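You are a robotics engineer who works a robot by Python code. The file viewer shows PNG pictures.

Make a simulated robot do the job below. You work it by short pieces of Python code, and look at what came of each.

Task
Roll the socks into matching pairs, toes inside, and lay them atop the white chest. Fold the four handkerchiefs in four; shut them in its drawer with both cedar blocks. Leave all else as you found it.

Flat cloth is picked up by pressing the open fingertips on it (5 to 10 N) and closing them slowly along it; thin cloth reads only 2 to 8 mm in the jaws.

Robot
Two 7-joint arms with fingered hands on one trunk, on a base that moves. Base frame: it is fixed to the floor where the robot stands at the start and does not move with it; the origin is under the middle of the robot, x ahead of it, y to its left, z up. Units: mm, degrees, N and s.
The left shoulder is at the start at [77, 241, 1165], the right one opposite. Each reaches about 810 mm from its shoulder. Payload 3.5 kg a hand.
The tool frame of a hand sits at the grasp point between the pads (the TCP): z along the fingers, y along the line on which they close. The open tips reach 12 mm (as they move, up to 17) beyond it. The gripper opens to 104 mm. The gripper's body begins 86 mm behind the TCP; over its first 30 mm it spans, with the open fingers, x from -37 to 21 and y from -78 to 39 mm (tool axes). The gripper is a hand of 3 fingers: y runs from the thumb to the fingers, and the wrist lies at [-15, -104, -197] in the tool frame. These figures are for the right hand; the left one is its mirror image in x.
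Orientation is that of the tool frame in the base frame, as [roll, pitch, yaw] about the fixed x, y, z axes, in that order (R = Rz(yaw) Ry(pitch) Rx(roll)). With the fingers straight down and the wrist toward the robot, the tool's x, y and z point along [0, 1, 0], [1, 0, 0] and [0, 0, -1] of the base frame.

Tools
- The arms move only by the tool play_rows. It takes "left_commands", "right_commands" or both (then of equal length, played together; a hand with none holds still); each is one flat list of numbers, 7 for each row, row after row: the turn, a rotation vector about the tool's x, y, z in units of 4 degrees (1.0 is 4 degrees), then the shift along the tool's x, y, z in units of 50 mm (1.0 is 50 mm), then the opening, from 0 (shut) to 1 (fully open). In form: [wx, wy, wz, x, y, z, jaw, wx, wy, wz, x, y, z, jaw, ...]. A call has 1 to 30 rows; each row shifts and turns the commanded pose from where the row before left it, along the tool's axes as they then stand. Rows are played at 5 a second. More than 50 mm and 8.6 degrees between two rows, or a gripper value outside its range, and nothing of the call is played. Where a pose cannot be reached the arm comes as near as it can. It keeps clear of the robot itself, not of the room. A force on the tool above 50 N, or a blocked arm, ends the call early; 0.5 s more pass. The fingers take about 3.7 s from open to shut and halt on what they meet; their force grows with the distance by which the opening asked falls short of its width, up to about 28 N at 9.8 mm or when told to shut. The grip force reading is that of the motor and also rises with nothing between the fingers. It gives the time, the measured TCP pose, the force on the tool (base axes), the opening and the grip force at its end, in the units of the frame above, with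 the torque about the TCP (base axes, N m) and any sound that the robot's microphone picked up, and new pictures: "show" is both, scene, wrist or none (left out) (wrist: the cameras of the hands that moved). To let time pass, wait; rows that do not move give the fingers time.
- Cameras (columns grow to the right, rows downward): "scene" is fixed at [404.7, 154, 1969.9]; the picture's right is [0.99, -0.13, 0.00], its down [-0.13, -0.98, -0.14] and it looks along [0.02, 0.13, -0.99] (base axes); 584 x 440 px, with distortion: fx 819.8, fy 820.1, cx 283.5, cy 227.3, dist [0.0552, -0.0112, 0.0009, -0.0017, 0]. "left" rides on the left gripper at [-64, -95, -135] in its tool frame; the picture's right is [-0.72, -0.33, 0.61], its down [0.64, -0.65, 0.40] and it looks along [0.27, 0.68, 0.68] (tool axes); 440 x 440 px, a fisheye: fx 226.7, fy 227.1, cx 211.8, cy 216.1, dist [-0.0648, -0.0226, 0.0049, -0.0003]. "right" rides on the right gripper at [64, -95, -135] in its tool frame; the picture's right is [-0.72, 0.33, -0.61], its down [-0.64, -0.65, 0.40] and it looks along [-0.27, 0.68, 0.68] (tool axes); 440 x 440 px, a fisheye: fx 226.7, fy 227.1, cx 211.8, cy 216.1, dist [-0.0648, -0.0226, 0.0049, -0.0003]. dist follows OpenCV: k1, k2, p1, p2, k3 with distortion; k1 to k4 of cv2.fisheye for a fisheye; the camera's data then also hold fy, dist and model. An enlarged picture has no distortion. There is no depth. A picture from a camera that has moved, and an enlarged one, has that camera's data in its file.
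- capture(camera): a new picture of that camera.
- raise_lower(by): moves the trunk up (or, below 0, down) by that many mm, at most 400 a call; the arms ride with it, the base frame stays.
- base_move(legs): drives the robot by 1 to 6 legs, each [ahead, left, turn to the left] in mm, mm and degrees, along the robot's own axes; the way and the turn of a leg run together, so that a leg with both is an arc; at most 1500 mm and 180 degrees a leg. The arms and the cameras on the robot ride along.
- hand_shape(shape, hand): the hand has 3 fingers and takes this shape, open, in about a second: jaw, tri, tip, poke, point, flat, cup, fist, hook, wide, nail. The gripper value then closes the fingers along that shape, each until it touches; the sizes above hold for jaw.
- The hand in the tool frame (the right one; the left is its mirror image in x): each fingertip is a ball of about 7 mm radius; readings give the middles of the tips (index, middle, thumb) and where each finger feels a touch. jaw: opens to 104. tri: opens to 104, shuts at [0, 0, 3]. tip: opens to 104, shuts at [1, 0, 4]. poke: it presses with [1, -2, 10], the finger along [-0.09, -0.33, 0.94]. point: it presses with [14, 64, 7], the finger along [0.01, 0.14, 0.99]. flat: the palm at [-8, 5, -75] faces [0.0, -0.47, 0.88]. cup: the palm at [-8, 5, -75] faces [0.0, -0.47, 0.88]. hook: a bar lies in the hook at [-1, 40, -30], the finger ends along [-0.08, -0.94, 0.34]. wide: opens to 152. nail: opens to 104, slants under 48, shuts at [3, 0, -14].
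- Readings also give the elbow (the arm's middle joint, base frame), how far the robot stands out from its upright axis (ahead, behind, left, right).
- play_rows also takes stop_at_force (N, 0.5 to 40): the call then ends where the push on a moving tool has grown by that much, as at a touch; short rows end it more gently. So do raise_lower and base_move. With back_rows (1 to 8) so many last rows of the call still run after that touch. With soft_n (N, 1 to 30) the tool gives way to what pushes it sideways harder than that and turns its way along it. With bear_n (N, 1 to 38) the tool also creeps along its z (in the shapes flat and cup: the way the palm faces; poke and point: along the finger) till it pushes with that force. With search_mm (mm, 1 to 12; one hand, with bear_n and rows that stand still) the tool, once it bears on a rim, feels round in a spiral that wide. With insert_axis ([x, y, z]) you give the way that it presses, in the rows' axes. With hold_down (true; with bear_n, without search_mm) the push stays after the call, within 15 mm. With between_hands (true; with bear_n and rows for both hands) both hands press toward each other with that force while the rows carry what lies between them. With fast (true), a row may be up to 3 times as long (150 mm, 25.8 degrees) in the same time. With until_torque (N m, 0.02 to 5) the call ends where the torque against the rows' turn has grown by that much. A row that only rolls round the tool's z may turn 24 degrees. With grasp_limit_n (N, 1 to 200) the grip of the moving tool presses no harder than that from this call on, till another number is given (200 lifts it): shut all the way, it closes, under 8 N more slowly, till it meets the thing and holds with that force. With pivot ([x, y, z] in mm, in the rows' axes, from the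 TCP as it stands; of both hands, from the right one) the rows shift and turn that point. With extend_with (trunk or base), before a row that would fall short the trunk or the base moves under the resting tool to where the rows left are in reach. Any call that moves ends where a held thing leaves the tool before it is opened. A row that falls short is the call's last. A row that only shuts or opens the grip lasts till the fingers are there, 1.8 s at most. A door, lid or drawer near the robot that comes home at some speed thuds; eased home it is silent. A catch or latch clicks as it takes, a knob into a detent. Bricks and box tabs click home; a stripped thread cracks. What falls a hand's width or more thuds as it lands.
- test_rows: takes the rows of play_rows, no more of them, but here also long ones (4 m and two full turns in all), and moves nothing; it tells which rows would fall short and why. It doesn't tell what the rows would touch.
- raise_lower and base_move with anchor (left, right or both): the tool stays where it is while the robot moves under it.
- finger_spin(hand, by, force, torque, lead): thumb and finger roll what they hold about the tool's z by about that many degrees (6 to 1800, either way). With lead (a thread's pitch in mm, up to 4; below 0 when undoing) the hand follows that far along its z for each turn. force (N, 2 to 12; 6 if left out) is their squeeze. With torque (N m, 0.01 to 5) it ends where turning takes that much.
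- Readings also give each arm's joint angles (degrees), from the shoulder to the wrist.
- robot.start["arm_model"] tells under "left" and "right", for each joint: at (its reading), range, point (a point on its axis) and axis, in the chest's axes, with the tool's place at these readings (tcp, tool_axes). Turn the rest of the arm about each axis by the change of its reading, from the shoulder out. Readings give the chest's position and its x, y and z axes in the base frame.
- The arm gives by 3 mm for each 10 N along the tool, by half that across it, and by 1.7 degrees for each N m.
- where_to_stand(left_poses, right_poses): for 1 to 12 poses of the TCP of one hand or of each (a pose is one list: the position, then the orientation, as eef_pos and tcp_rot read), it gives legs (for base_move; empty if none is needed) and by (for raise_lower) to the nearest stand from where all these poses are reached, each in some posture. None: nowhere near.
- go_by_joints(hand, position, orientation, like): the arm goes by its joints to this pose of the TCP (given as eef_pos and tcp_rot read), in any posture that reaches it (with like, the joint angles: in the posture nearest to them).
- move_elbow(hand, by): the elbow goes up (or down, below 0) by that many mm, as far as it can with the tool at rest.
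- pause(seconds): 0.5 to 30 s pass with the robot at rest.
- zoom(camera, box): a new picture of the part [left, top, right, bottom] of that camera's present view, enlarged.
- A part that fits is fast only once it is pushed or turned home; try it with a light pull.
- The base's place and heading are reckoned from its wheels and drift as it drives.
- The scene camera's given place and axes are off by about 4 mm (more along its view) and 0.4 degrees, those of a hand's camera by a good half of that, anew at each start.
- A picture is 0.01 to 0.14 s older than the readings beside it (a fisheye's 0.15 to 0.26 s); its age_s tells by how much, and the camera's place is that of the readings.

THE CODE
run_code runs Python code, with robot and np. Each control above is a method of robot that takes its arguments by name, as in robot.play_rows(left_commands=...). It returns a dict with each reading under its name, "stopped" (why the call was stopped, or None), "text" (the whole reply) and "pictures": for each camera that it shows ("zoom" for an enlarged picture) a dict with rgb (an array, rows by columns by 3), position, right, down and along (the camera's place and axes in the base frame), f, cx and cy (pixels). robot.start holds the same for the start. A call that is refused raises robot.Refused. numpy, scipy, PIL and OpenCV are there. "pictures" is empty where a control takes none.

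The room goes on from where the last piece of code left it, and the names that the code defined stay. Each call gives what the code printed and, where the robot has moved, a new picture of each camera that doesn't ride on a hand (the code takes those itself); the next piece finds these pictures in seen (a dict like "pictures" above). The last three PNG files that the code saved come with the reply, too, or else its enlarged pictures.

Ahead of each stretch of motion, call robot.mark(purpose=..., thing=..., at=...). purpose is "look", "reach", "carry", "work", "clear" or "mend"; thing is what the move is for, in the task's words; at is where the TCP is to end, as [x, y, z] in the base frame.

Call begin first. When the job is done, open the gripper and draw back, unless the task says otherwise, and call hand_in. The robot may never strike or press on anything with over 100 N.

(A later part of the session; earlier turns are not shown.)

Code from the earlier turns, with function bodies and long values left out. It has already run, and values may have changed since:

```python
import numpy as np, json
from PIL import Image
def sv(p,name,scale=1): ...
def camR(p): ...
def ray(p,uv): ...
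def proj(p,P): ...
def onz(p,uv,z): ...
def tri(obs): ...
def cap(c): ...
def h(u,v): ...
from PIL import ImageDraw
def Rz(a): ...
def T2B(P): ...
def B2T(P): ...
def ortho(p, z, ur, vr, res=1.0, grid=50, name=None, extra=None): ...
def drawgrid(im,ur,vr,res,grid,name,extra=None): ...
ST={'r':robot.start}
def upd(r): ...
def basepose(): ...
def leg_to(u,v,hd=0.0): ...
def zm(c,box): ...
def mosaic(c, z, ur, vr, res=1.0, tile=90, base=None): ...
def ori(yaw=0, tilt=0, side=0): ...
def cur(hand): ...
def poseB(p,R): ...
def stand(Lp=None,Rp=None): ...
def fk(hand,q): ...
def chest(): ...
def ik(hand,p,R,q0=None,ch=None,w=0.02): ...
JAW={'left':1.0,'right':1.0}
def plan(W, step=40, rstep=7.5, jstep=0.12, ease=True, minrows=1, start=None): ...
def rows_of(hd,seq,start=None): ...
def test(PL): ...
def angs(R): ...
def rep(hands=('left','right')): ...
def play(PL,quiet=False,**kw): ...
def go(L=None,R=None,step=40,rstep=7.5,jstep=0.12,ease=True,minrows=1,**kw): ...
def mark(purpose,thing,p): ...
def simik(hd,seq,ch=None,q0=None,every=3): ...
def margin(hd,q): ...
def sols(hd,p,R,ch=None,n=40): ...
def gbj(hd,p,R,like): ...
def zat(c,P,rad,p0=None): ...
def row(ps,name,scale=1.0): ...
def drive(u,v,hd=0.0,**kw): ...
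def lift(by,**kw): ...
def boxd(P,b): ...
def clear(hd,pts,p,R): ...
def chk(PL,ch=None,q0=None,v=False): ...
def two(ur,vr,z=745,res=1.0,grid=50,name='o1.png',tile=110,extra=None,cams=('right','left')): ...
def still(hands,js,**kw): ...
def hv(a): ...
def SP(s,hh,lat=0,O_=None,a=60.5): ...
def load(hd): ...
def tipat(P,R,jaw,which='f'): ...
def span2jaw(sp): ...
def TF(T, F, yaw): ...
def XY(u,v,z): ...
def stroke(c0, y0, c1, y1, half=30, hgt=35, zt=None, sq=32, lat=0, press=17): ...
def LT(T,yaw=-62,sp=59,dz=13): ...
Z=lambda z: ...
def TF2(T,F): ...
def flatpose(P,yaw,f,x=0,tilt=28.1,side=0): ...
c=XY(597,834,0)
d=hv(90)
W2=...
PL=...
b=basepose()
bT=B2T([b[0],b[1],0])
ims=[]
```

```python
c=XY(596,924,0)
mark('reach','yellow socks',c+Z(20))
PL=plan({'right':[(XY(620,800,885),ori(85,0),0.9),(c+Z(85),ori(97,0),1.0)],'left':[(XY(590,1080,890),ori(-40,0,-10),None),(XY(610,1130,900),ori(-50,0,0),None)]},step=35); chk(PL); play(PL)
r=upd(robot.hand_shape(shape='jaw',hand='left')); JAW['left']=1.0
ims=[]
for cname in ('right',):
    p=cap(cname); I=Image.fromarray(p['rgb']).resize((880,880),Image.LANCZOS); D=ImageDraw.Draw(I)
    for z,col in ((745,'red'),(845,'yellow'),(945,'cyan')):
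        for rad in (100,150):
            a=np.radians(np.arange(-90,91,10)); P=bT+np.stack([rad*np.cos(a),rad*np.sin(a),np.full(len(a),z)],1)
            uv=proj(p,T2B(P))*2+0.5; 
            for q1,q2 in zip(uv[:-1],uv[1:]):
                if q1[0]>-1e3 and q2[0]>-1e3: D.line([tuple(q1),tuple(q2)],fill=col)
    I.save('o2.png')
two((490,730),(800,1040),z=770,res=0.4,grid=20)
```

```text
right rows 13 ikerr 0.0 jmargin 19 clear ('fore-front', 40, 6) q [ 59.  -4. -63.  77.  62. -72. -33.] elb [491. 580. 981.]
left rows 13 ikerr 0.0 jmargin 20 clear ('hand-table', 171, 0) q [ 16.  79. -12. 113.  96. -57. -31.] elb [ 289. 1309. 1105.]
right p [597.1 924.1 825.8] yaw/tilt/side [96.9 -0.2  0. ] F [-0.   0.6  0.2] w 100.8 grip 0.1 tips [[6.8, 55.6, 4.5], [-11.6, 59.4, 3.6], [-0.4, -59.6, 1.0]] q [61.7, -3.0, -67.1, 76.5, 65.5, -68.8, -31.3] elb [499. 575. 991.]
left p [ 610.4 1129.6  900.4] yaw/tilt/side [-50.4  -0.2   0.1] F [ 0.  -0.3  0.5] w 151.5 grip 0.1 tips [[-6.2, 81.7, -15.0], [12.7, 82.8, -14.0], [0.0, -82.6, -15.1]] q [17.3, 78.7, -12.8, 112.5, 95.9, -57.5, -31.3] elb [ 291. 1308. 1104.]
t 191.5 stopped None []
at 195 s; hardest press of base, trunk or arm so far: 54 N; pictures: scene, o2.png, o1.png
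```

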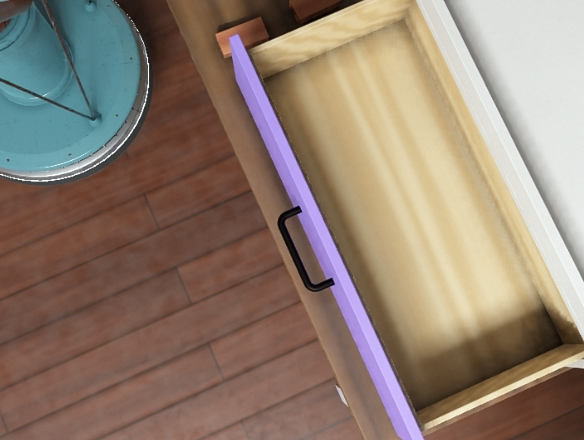

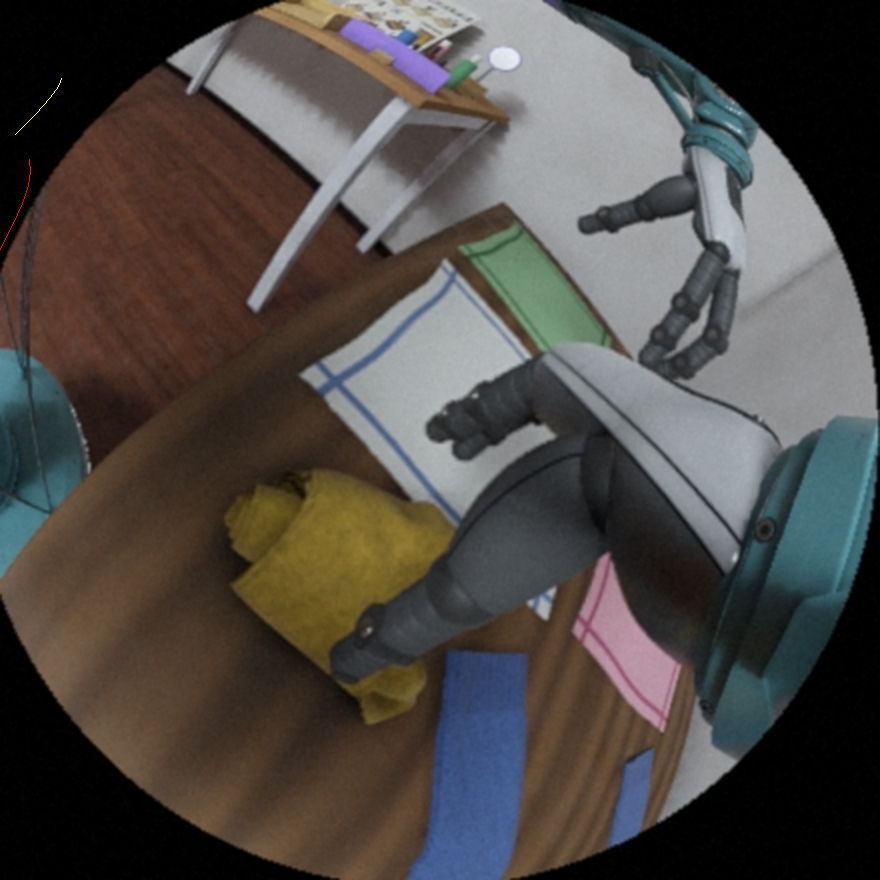

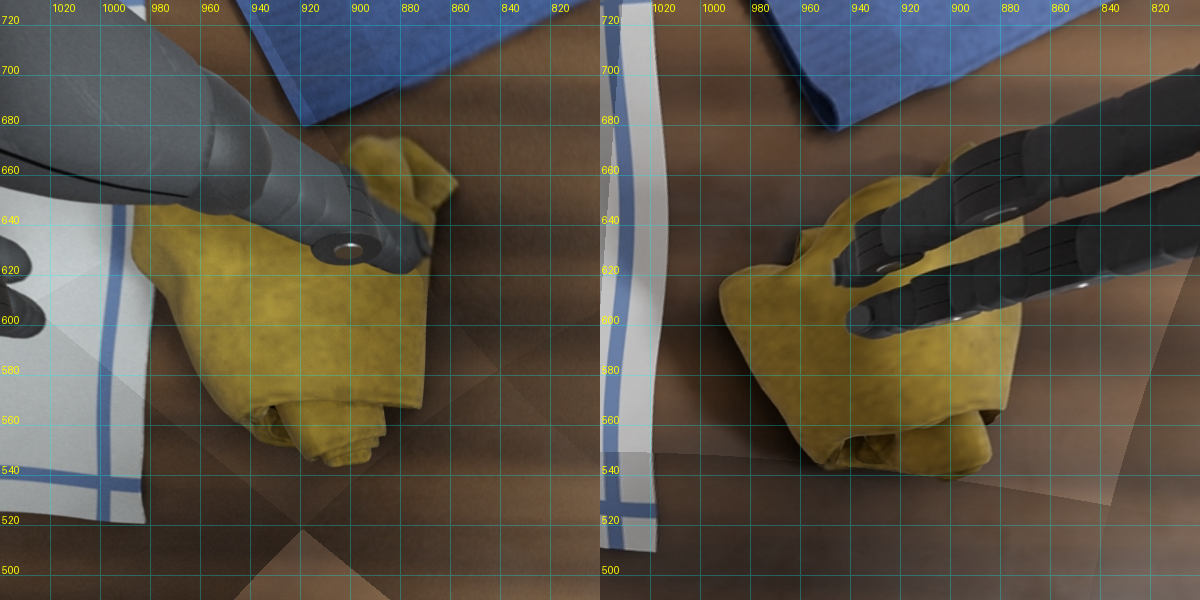

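```python
c=XY(598,923,0)
go(R=[(c+Z(19),ori(99,0),1.0)],step=18); load('right')
mark('carry','yellow socks',XY(880,300,975))
still(['right'],list(np.linspace(1,0.2,15)[1:]))
row([zat('right',c+Z(30),90),zat('left',c+Z(30),90)],'o1.png',1.4)
go(R=[(c+Z(60)+[0,-5,0],None,None),(c+Z(130)+[15,-50,0],ori(105,0),None)],step=25)
p=cur('right')[0]
row([zat('right',p,90),zat('left',p,90)],'o2.png',1.4)
```

```text
right p [597.1 923.  760.6] yaw/tilt/side [99.2 -0.2  0.1] F [-0.3  0.4  0. ] w 100.8 grip 0.1 tips [[6.8, 55.6, 4.5], [-11.6, 59.4, 3.6], [-0.4, -59.6, 1.0]] q [65.6, -2.7, -82.4, 66.3, 78.1, -53.9, -39.1] elb [ 505.  576. 1002.]
t 198.1 stopped None []
right F tool [ 0.2  0.4 -0. ] T tool [ 0.06 -0.03  0.  ] y of load None x None
right p [597.4 923.  760.9] yaw/tilt/side [99.2 -0.2  0.1] F [0.  0.1 0. ] w 21.0 grip 7.8 tips [[5.0, 15.0, 3.7], [-11.2, 17.2, 2.1], [0.6, -10.2, 0.9]] q [65.6, -2.6, -82.3, 66.4, 78.0, -53.9, -39.1] elb [ 505.  576. 1001.]
t 204.0 stopped None []
right p [613.1 872.9 871.8] yaw/tilt/side [104.6   0.2  -0.2] F [-0.1 -0.2 -0.1] w 16.4 grip 0.6 tips [[6.2, 16.1, 4.6], [-11.8, 16.1, 4.1], [0.6, -17.9, 2.7]] q [77.7, 7.8, -78.9, 81.7, 89.5, -63.7, -38.0] elb [ 537.  520. 1058.]
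t 206.3 stopped None []
at 206 s; hardest press of base, trunk or arm so far: 54 N; pictures: scene, o1.png, o2.png
```

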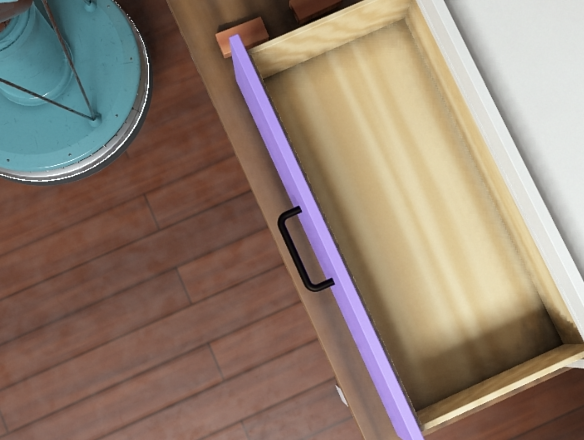

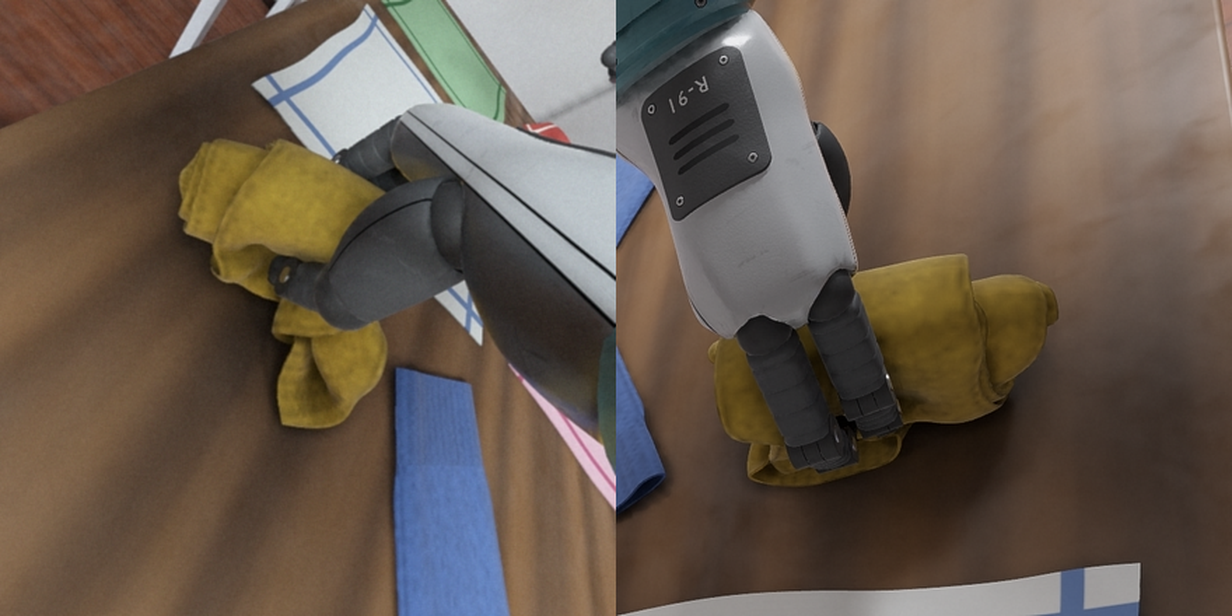

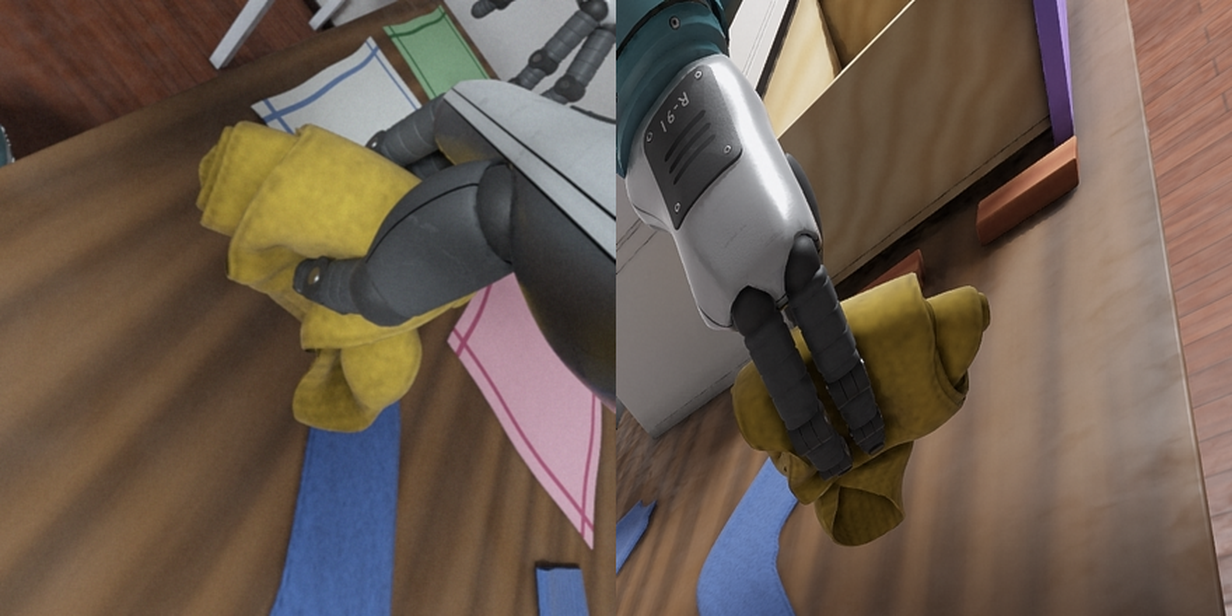

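```python
p=cur('right')[0]
row([zat('right',p+[-30,0,0],70),zat('left',p+[0,0,-10],70)],'o2.png',1.6)
```

```text
at 209 s; hardest press of base, trunk or arm so far: 54 N; pictures: o2.png
```

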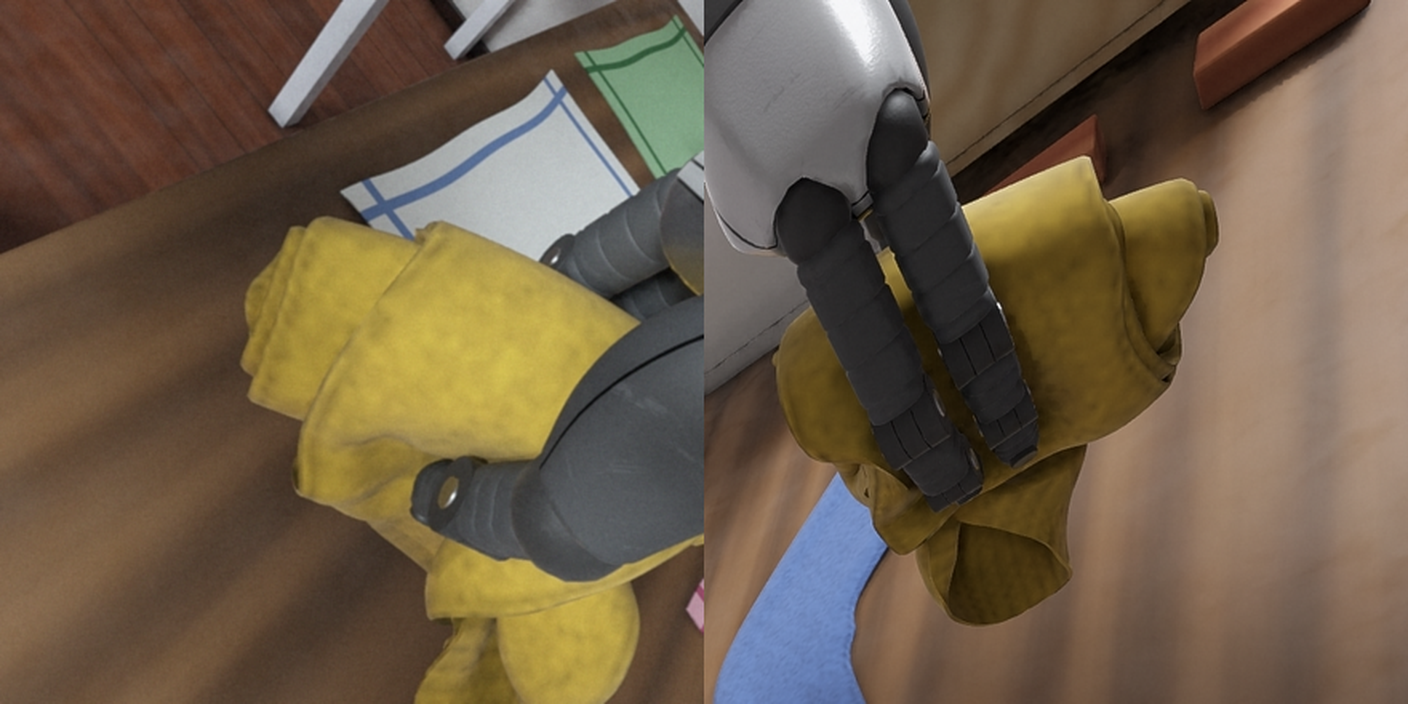

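```python
mark('mend','yellow socks',XY(612,850,765))
PL=plan({'right':[(XY(606,895,825),ori(104,0),None),(XY(608,880,790),ori(104,0),None),(XY(612,850,764),ori(104,0),None),(XY(612,850,765),None,0.6),(XY(615,835,830),ori(90,0),0.7),(XY(640,720,880),ori(65,-5),0.7)]},step=25,jstep=0.055); chk(PL); play(PL)
two((490,730),(750,990),z=760,res=0.4,grid=20)
row([zat('right',XY(600,860,765),100),zat('left',XY(600,860,765),100)],'o2.png',1.4)
```

```text
right rows 24 ikerr 0.0 jmargin 27 clear ('fore-front', 73, 14) q [ 76.  35. -77. 109.  69. -64.   6.] elb [ 498.  382. 1068.]
right p [640.7 719.5 880.1] yaw/tilt/side [65.1 -5.   0. ] F [-0.3  0.3  0.1] w 73.8 grip 0.1 tips [[6.1, 42.3, 3.8], [-10.9, 42.2, 3.6], [-0.3, -44.2, 2.2]] q [77.3, 35.4, -77.9, 108.5, 69.6, -62.8, 6.1] elb [ 499.  381. 1072.]
t 216.2 stopped None []
at 219 s; hardest press of base, trunk or arm so far: 54 N; pictures: scene, o1.png, o2.png
```

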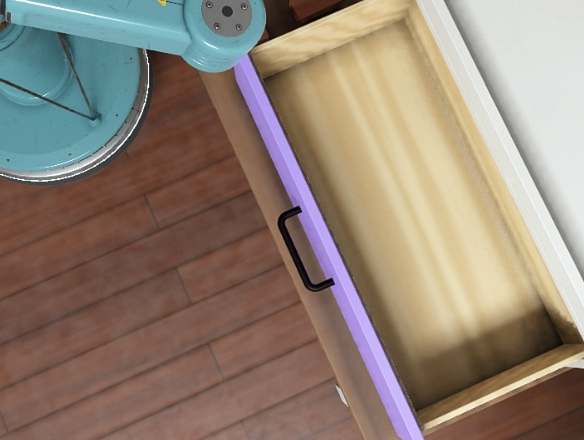

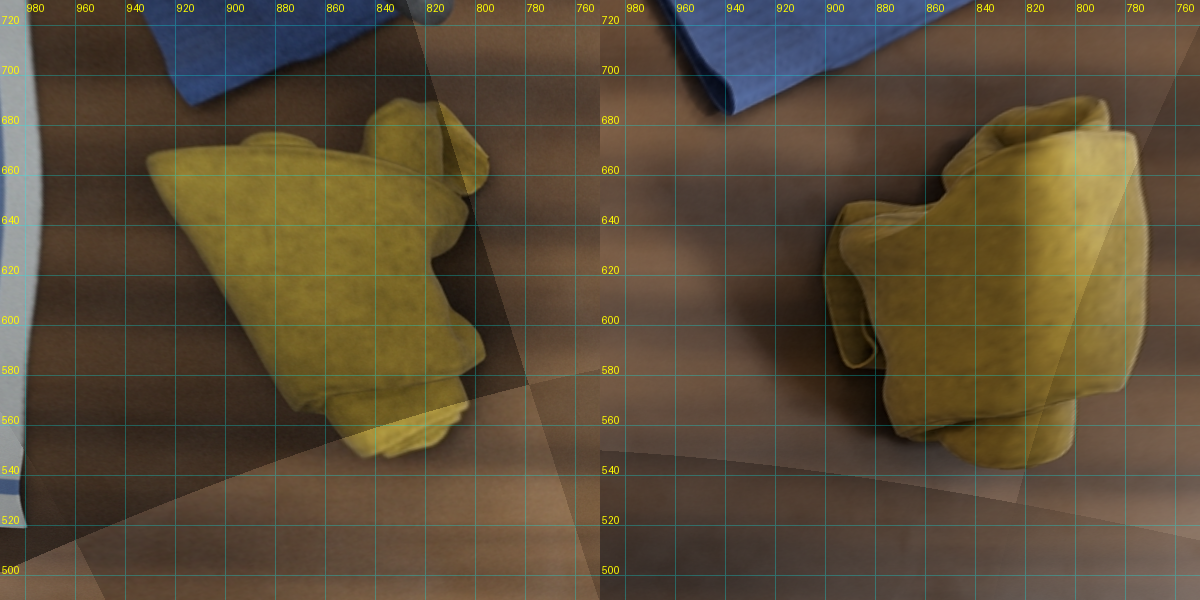

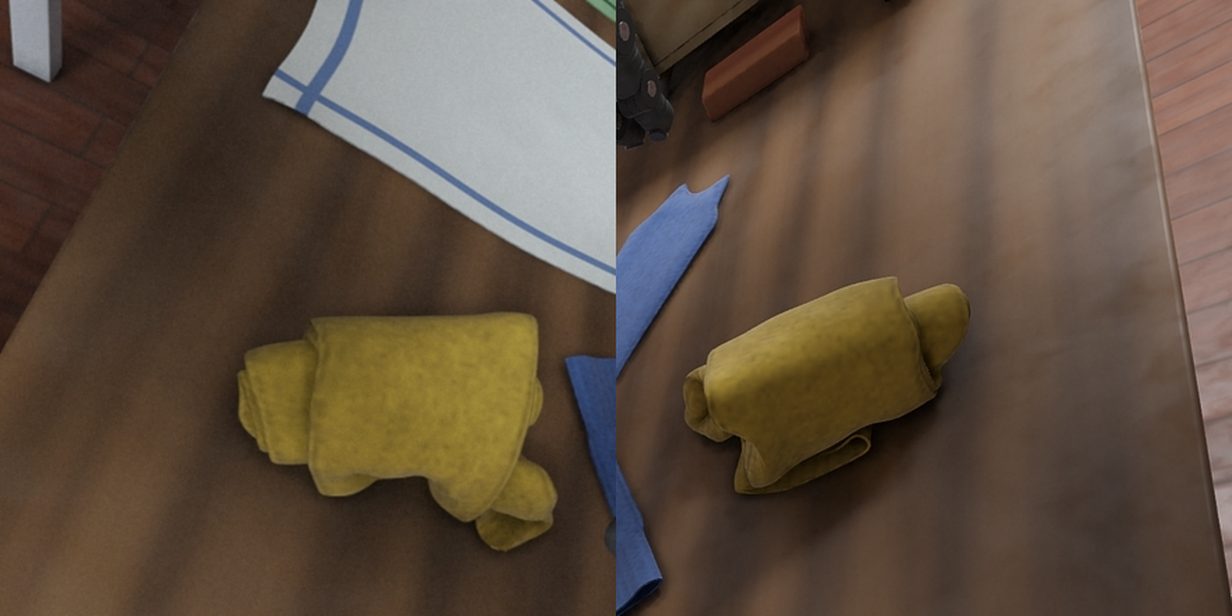

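```python
def FP(F,yaw,tilt,jaw): R=ori(yaw,tilt); return (tipat(F,R,jaw),R,jaw)
mark('mend','yellow socks',XY(625,730,790))
PL=plan({'right':[FP(XY(600,880,850),95,-20,1.0),FP(XY(600,905,810),100,-22,1.0),FP(XY(602,895,792),100,-22,1.0)]},step=25,jstep=0.05); chk(PL); play(PL)
PL=plan({'right':[FP(XY(607,850,792),100,-22,1.0),FP(XY(615,800,778),98,-22,1.0)]},step=14); chk(PL); play(PL)
two((490,730),(680,920),z=755,res=0.4,grid=20)
row([zat('right',XY(610,800,765),110),zat('left',XY(610,800,765),110)],'o2.png',1.4)
```

```text
right rows 10 ikerr 0.0 jmargin 22 clear ('fore-front', 114, 0) q [ 80.   1. -89.  77.  77. -73. -25.] elb [ 539.  559. 1066.]
right p [610.9 841.7 817.5] yaw/tilt/side [100.  -22.1   0.2] F [-0.   0.3  0.8] w 99.0 grip 0.0 tips [[6.5, 58.1, 3.1], [-12.0, 58.2, 3.4], [0.5, -59.6, 0.7]] q [79.9, 0.5, -88.7, 76.6, 77.2, -73.1, -24.7] elb [ 539.  559. 1065.]
t 221.2 stopped None []
right rows 9 ikerr 0.0 jmargin 25 clear ('fore-front', 105, 8) q [ 79.  17. -89.  89.  77. -71. -27.] elb [ 531.  471. 1060.]
right p [622.9 747.6 803.9] yaw/tilt/side [ 98.4 -21.8  -0.1] F [-0.   0.6  0.5] w 99.0 grip 0.1 tips [[6.5, 58.1, 3.1], [-11.8, 58.4, 4.5], [0.5, -59.6, 0.7]] q [78.8, 17.3, -88.9, 89.1, 77.4, -71.1, -27.4] elb [ 532.  471. 1061.]
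t 223.6 stopped None []
at 226 s; hardest press of base, trunk or arm so far: 54 N; pictures: scene, o1.png, o2.png
```

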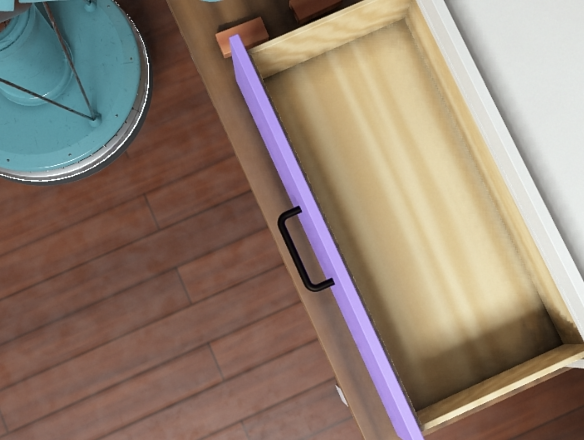

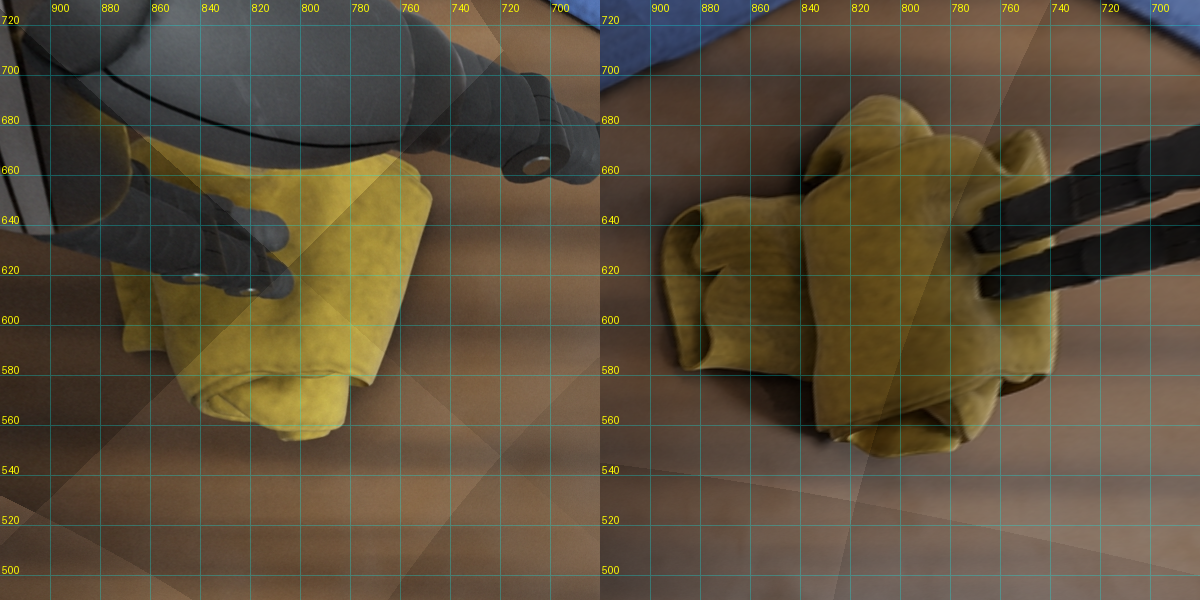

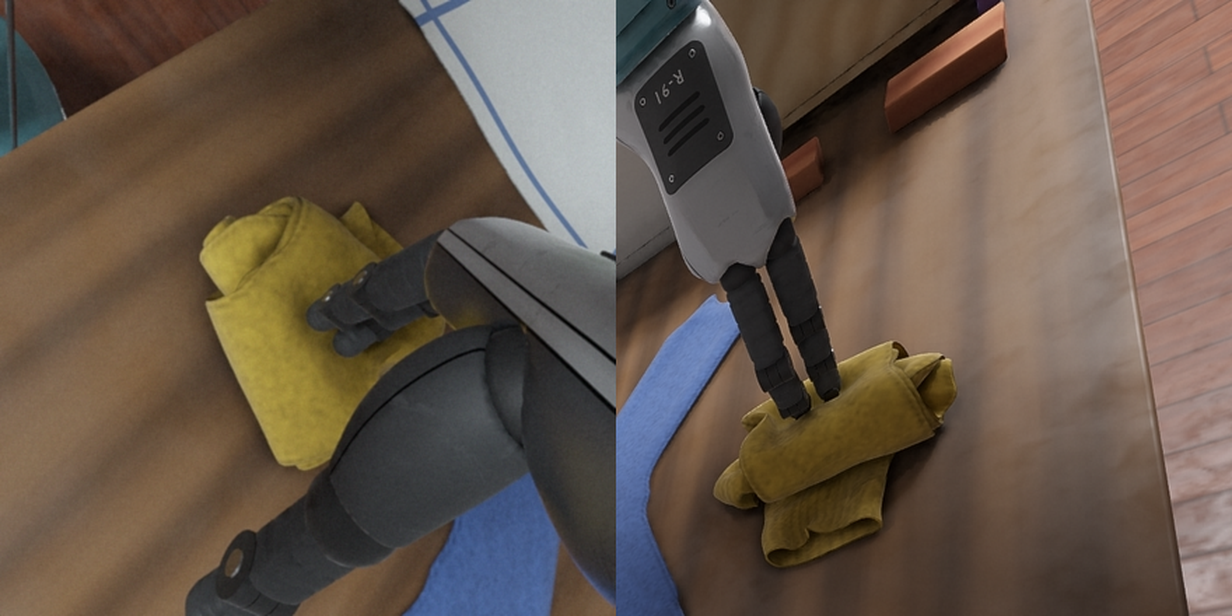

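```python
pin=XY(614,874,0)
mark('mend','yellow socks',pin+Z(14))
PL=plan({'left':[(XY(612,960,850),ori(-35,0),0.55),(pin+Z(55)+[0,10,0],ori(-25,0),0.25),(pin+Z(20),ori(-25,0),0.2)]},step=25,jstep=0.05); chk(PL); play(PL)
still(['left'],[0.2]*4,bear_n=4,hold_down=True); load('left')
PL=plan({'right':[FP(XY(618,760,770),96,-22,1.0),FP(XY(620,725,765),94,-22,1.0)]},step=14); chk(PL); play(PL); rep(['left'])
row([zat('right',XY(610,780,765),110),zat('left',XY(610,780,765),110)],'o2.png',1.4)
```

```text
left rows 19 ikerr 0.0 jmargin 16 clear ('hand-table', 72, 18) q [ 26.  30. -46. 118.  16. -73.  30.] elb [ 352. 1145.  909.]
left p [614.7 873.8 762.2] yaw/tilt/side [-24.9  -0.   -0.3] F [ 0.6 -0.1  0.4] w 21.3 grip 0.0 tips [[-6.2, 15.3, 4.3], [10.9, 18.1, 4.6], [-0.1, -15.7, 1.9]] q [26.5, 29.9, -46.3, 117.4, 16.4, -72.5, 30.0] elb [ 354. 1147.  911.]
t 230.6 stopped None []
left p [614.8 873.8 757.4] yaw/tilt/side [-25.   -0.   -0.3] F [ 0.1 -0.2  0.4] w 20.6 grip 0.1 tips [[-5.5, 17.7, 4.2], [11.5, 16.0, 3.1], [-0.2, -17.8, 2.4]] q [26.2, 29.9, -46.5, 116.7, 16.0, -71.5, 29.9] elb [ 352. 1146.  910.]
t 231.7 stopped None []
left F tool [-0.2  0.2 -0.4] T tool [ 0.05  0.05 -0.03] y of load None x None
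right rows 7 ikerr 0.0 jmargin 42 clear ('fore-front', 87, 6) q [ 77.  30. -89.  96.  77. -69. -29.] elb [ 509.  407. 1061.]
right p [623.6 671.  791.7] yaw/tilt/side [ 93.9 -21.9  -0.2] F [0.1 0.8 0.6] w 99.0 grip 0.1 tips [[6.5, 58.1, 3.1], [-11.8, 58.4, 4.5], [0.5, -59.6, 0.7]] q [77.6, 30.3, -89.6, 96.4, 77.1, -68.4, -28.2] elb [ 510.  406. 1063.]
t 233.6 stopped None []
left p [615.2 873.5 753. ] yaw/tilt/side [-24.9   0.2  -0.3] F [0.3 0.  3.7] w 21.0 grip 0.1 tips [[-5.5, 17.7, 4.2], [11.5, 16.0, 3.1], [-0.2, -17.8, 2.4]] q [25.8, 29.8, -46.6, 116.0, 15.6, -70.5, 29.9] elb [ 350. 1146.  909.]
t 233.6 stopped None []
at 234 s; hardest press of base, trunk or arm so far: 54 N; pictures: scene, o2.png
```

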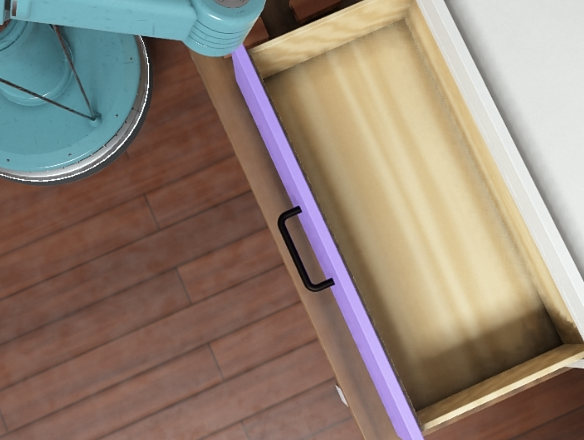

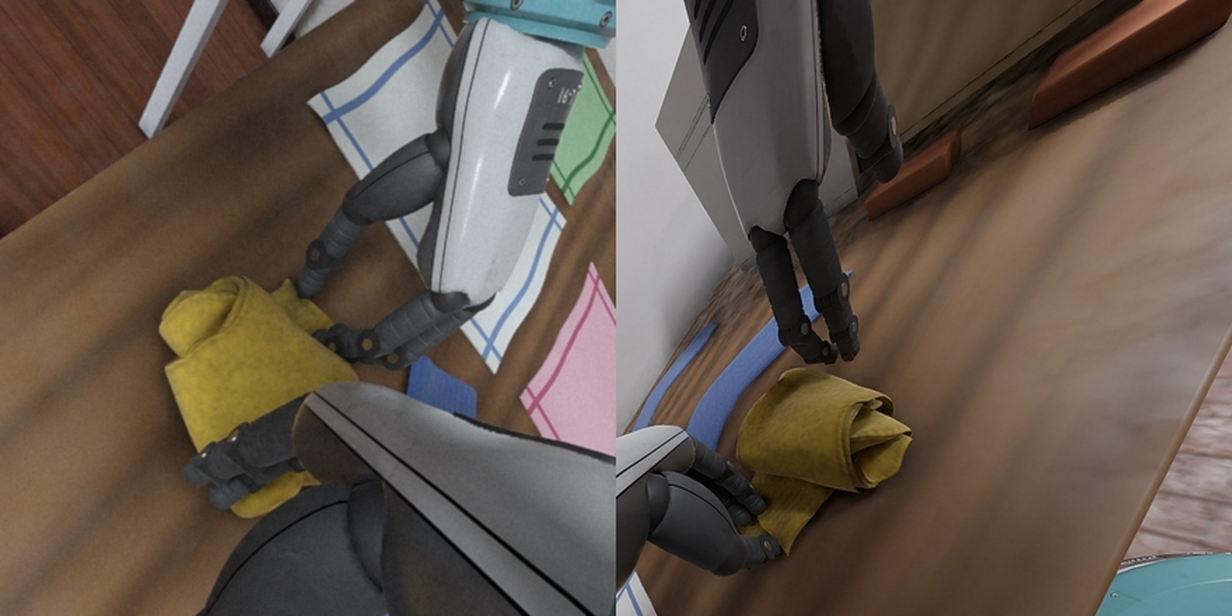

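```python
mark('mend','yellow socks',XY(620,770,850))
PL=plan({'right':[(XY(622,690,835),ori(70,-10,5),1.0),(XY(620,745,850),ori(10,0,35),1.0)]},step=30); chk(PL); print(test(PL)); play(PL)
r=upd(robot.hand_shape(shape='wide',hand='right')); JAW['right']=1.0; rep()
two((500,740),(690,930),z=770,res=0.4,grid=20)
row([zat('right',XY(615,795,770),90),zat('left',XY(615,795,770),90)],'o2.png',1.4)
```

```text
right rows 15 ikerr 0.0 jmargin 23 clear ('fore2-front', 37, 14) q [ 48.  41. -64. 121.  33. -53.  76.] elb [415. 353. 981.]
every row is in reach
right fingertips at the last pose, as now bent (base frame): [[440.0, 919.0, 850.0], [447.0, 907.0, 839.0], [337.0, 862.0, 849.0]]
right p [620.6 745.6 849.8] yaw/tilt/side [ 9.9 -0.2 34.9] F [-0.5 -1.4 -0.6] w 99.0 grip 0.1 tips [[6.5, 58.1, 3.1], [-11.8, 58.4, 4.5], [0.5, -59.6, 0.7]] q [50.0, 41.8, -66.6, 121.1, 32.4, -52.0, 77.8] elb [421. 352. 988.]
t 237.0 stopped None []
left p [615.  873.3 753.4] yaw/tilt/side [-24.9   0.2  -0.3] F [0.4 0.1 4. ] w 20.3 grip 0.1 tips [[-6.6, 17.2, 4.3], [11.4, 18.3, 4.5], [-0.2, -17.8, 2.4]] q [25.8, 29.8, -46.6, 116.1, 15.6, -70.6, 29.9] elb [ 350. 1146.  909.]
right p [620.6 745.3 849.6] yaw/tilt/side [10.  -0.2 34.8] F [-0.1 -1.8 -0.8] w 150.5 grip 0.1 tips [[5.9, 81.1, -13.2], [-11.2, 82.5, -12.2], [1.2, -82.9, -14.3]] q [50.0, 41.9, -66.7, 121.1, 32.6, -51.9, 77.7] elb [421. 352. 988.]
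t 237.9 stopped None []
at 238 s; hardest press of base, trunk or arm so far: 54 N; pictures: scene, o1.png, o2.png
```

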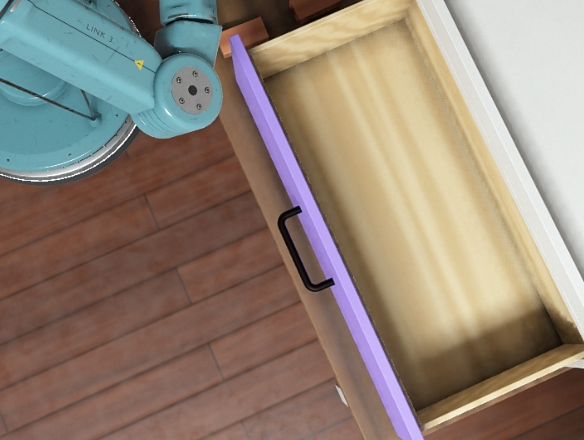

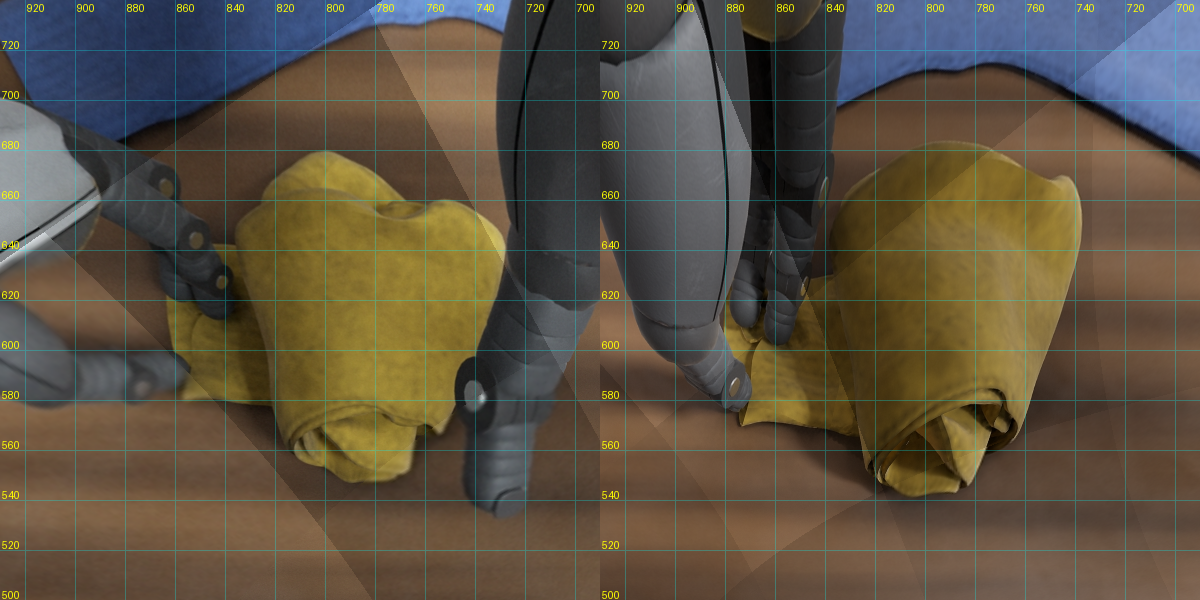

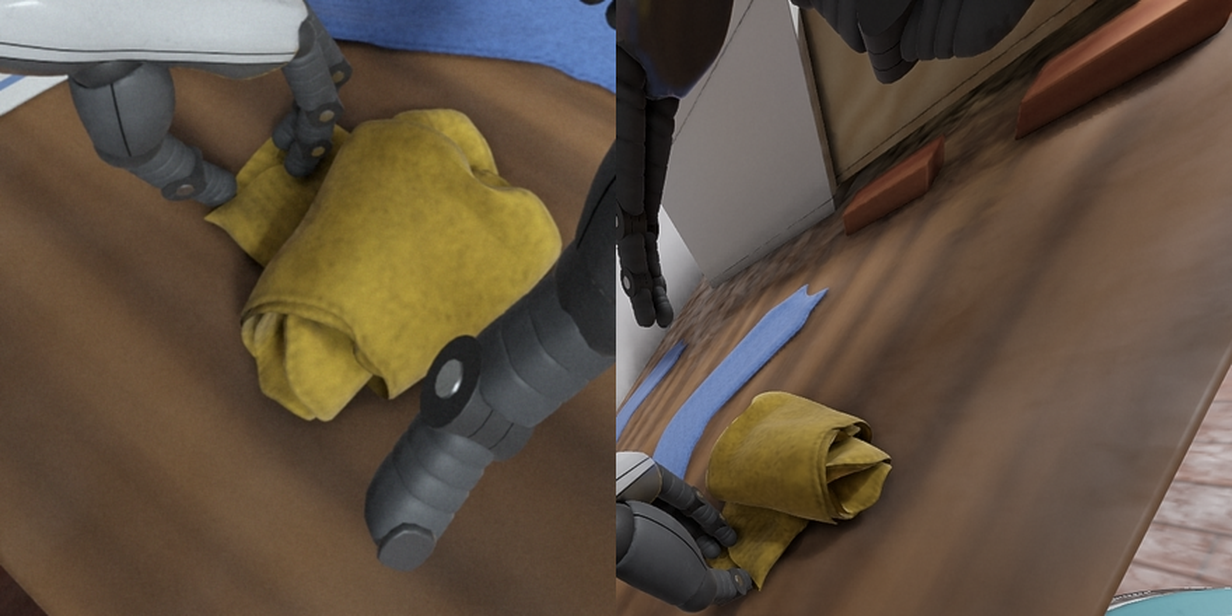

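```python
c=XY(612,793,0)
mark('mend','yellow socks',c+Z(25))
PL=plan({'right':[(c+Z(60)+[0,-25,0],ori(2,0,52),1.0),(c+Z(24),ori(0,0,62),1.0)],'left':[(XY(612,890,800),None,0.25),(XY(610,1010,850),ori(-45,0),0.3)]},step=25); chk(PL); play(PL); load('right')
if not ST['r']['stopped']:
    still(['right'],list(np.linspace(1,0.66,13)[1:]))
    row([zat('right',c+Z(25),90),zat('left',c+Z(25),90)],'o2.png',1.4)
```

```text
right rows 9 ikerr 0.0 jmargin 24 clear ('hand-table', 23, 8) q [ 23.  31. -57. 101.  13. -15.  89.] elb [336. 399. 905.]
left rows 9 ikerr 0.0 jmargin 17 clear ('hand-table', 76, 0) q [ 28.  60. -29. 124.  63. -62.  -1.] elb [ 329. 1268. 1016.]
right p [611.2 792.9 765.4] yaw/tilt/side [ 0.1  0.4 61.9] F [-0.8 -4.  -1.2] w 151.9 grip 0.0 tips [[6.6, 82.0, -14.1], [-11.0, 82.8, -13.5], [-0.1, -83.8, -15.1]] q [22.8, 30.7, -56.5, 100.8, 12.1, -15.6, 89.3] elb [333. 400. 904.]
left p [ 609.1 1009.6  849.6] yaw/tilt/side [-44.9  -0.1   0.1] F [ 0.3 -0.3  0.8] w 31.1 grip 0.0 tips [[-5.9, 23.4, 3.9], [10.8, 22.3, 3.6], [1.9, -22.8, 3.2]] q [28.0, 60.1, -29.9, 123.8, 62.2, -62.0, -0.8] elb [ 329. 1268. 1018.]
t 240.2 stopped None []
right F tool [-3.  -0.8 -3. ] T tool [ 0.08  0.39 -0.25] y of load -27.1 x 129.1
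right p [611.4 792.9 765.4] yaw/tilt/side [ 0.1  0.4 61.8] F [-0.6 -4.  -0.7] w 92.8 grip 3.0 tips [[6.3, 46.3, 4.1], [-10.8, 53.3, 5.2], [-0.3, -47.7, 4.9]] q [22.8, 30.6, -56.5, 100.9, 12.1, -15.7, 89.3] elb [333. 400. 904.]
t 247.1 stopped None []
at 247 s; hardest press of base, trunk or arm so far: 54 N; pictures: scene, o2.png
```

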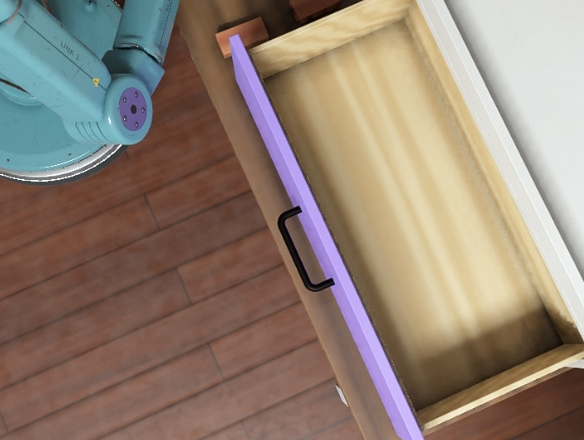

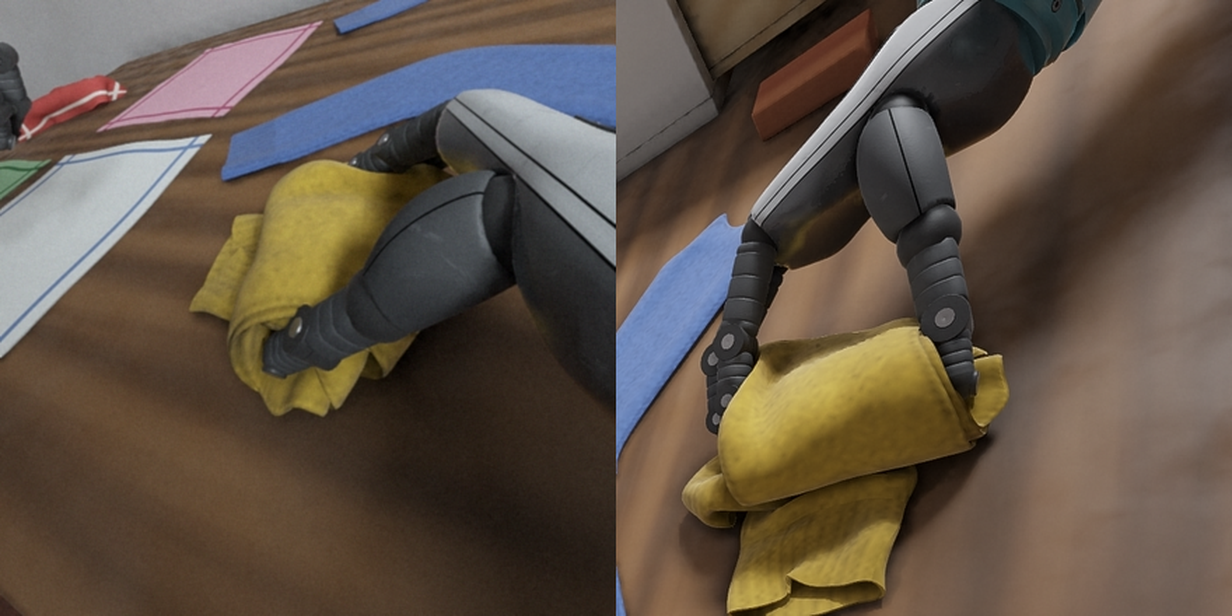

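```python
still(['right'],list(np.linspace(0.66,0.54,5)[1:]))
d=hv(90)
mark('work','yellow socks',c+Z(30)+72*d)
W2=[(c+Z(32)+12*d,ori(0,0,35),None),(c+Z(37)+32*d,ori(0,0,5),None),(c+Z(36)+54*d,ori(0,0,-27),None),(c+Z(29)+74*d,ori(0,0,-54),None)]
PL=plan({'right':W2,'left':[(XY(605,1040,860),None,None),(XY(600,1090,870),None,None),(XY(600,1150,880),None,None),(XY(600,1200,890),None,None)]},step=20); chk(PL); print(test(PL))
row([zat('right',c+Z(25),90),zat('left',c+Z(25),90)],'o2.png',1.4)
```

```text
right p [611.4 792.9 765.5] yaw/tilt/side [ 0.1  0.4 61.8] F [-0.3 -4.1 -0.6] w 36.0 grip 5.4 tips [[3.9, 23.3, 3.0], [-10.3, 27.2, 2.1], [0.2, -14.3, 0.8]] q [22.8, 30.6, -56.5, 100.9, 12.1, -15.7, 89.3] elb [333. 400. 904.]
t 249.4 stopped None []
right rows 18 ikerr 57.5 jmargin 2 clear ('cam-table', 29, 17) q [  53.  -21.  -90.   63.   -6. -112.   54.] elb [442. 668. 969.]
left rows 18 ikerr 0.0 jmargin 20 clear ('hand-table', 161, 0) q [ 15.  97. -26. 105. 120. -40. -49.] elb [ 278. 1315. 1188.]
right hand would fall short: row 15, 16, 17, 18 (row 15: joint 2 at its end (1 is at the shoulder); short by 4.0 mm and 5.0 degrees; no clear posture reaches the last pose from here; it does with the base 0.0 mm ahead and 100.0 to the left; it does with the tool turned by [29.0, 8.0, 0.0] degrees about the base axes; with extend_with the robot looks for a place from which the rows are in reach)
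left fingertips at the last pose, as now bent (base frame): [[263.0, 1303.0, 885.0], [270.0, 1319.0, 885.0], [226.0, 1332.0, 886.0]]
right fingertips at the last pose, as now bent (base frame): [[369.0, 1010.0, 765.0], [374.0, 1001.0, 778.0], [334.0, 997.0, 770.0]]
at 250 s; hardest press of base, trunk or arm so far: 54 N; pictures: scene, o2.png
```

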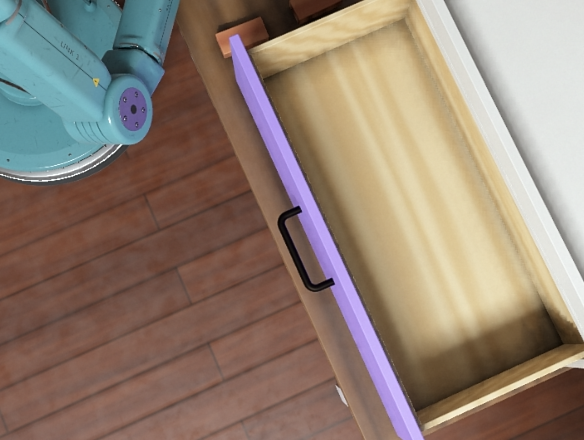

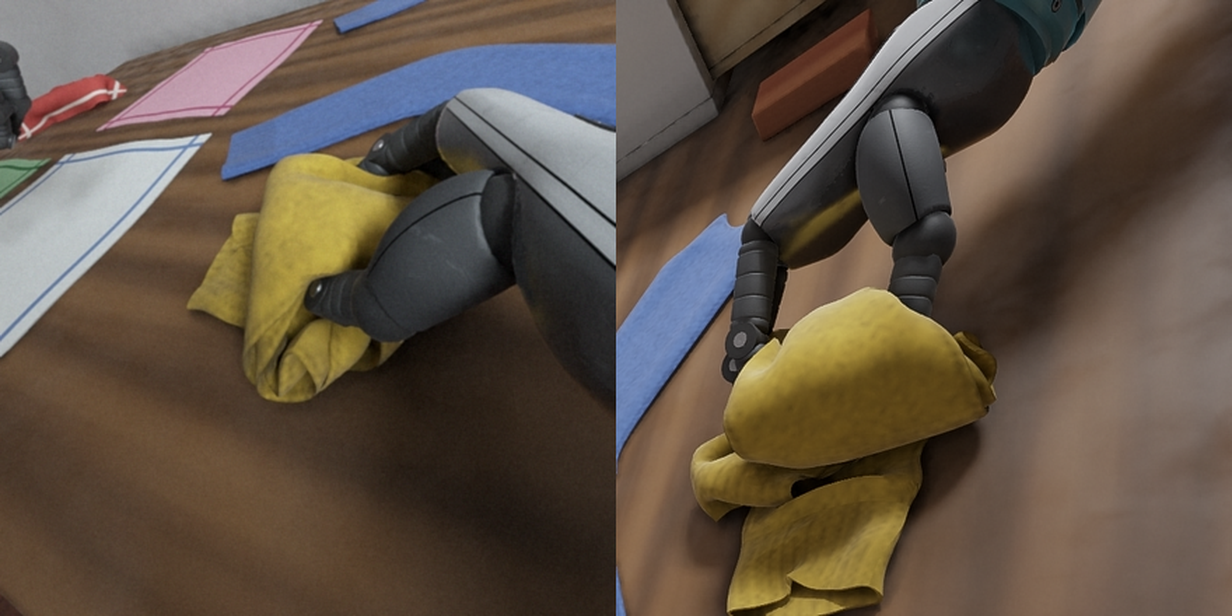

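```python
drive(178,900,0,anchor='right'); rep()
c=cur('right')[0]*[1,1,0]
W2=[(c+Z(33)+12*d,ori(0,0,35),None),(c+Z(40)+33*d,ori(0,0,5),None),(c+Z(39)+57*d,ori(0,0,-27),None),(c+Z(31)+78*d,ori(0,0,-54),None)]
PL=plan({'right':W2,'left':[(XY(605,1150,855),None,None),(XY(603,1170,860),None,None),(XY(600,1190,865),None,None),(XY(600,1210,870),None,None)]},step=20); chk(PL); t=test(PL); print(t)
if t.startswith('every'):
    play(PL)
    row([zat('right',c+Z(25)+65*d,90),zat('left',c+Z(25)+65*d,90)],'o2.png',1.4)
```

```text
base [175.74 897.32] -0.40000000000000036 stopped None
left p [ 610.  1131.8  849.4] yaw/tilt/side [-44.9  -0.2   0.1] F [ 0.1 -0.1  0.3] w 31.1 grip 0.1 tips [[-5.9, 23.4, 3.9], [10.8, 22.3, 3.6], [1.9, -22.8, 3.2]] q [28.0, 60.0, -30.0, 123.8, 62.1, -62.1, -0.6] elb [ 331. 1391. 1018.]
right p [611.  790.5 766.1] yaw/tilt/side [-0.1  0.4 61.8] F [-0.5 -3.7 -1. ] w 27.6 grip 1.1 tips [[7.0, 21.7, 3.8], [-11.3, 22.5, 3.9], [0.1, -20.4, 2.5]] q [26.2, 51.7, -61.2, 102.4, 22.4, 0.2, 91.4] elb [327. 435. 970.]
t 252.7 stopped None []
right rows 18 ikerr 0.0 jmargin 2 clear ('hand-table', 31, 0) q [  76.  -19. -121.   67.   41. -113.   78.] elb [ 502.  777. 1041.]
left rows 18 ikerr 0.0 jmargin 20 clear ('hand-table', 160, 0) q [ 18.  77. -21. 121.  81. -50. -13.] elb [ 294. 1429. 1093.]
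every row is in reach
left fingertips at the last pose, as now bent (base frame): [[261.0, 1312.0, 866.0], [268.0, 1327.0, 866.0], [224.0, 1340.0, 867.0]]
right fingertips at the last pose, as now bent (base frame): [[369.0, 1010.0, 766.0], [372.0, 1000.0, 780.0], [329.0, 996.0, 771.0]]
right p [611.4 868.5 773.6] yaw/tilt/side [ -0.4  -0.  -54.2] F [-0.3  0.2 -0.2] w 27.6 grip 1.3 tips [[7.0, 21.7, 3.8], [-11.3, 22.5, 3.9], [0.1, -20.4, 2.5]] q [73.2, -17.7, -116.9, 66.9, 35.2, -115.3, 75.3] elb [ 499.  771. 1029.]
left p [ 600.7 1209.7  869.9] yaw/tilt/side [-45.   -0.3   0.2] F [-0.1 -0.1  0.5] w 31.1 grip 0.0 tips [[-5.9, 23.4, 3.9], [10.8, 22.3, 3.6], [1.9, -22.8, 3.2]] q [18.4, 77.4, -21.0, 120.8, 81.0, -50.5, -13.2] elb [ 294. 1428. 1092.]
t 256.8 stopped None []
at 257 s; hardest press of base, trunk or arm so far: 54 N; pictures: scene, o2.png
```

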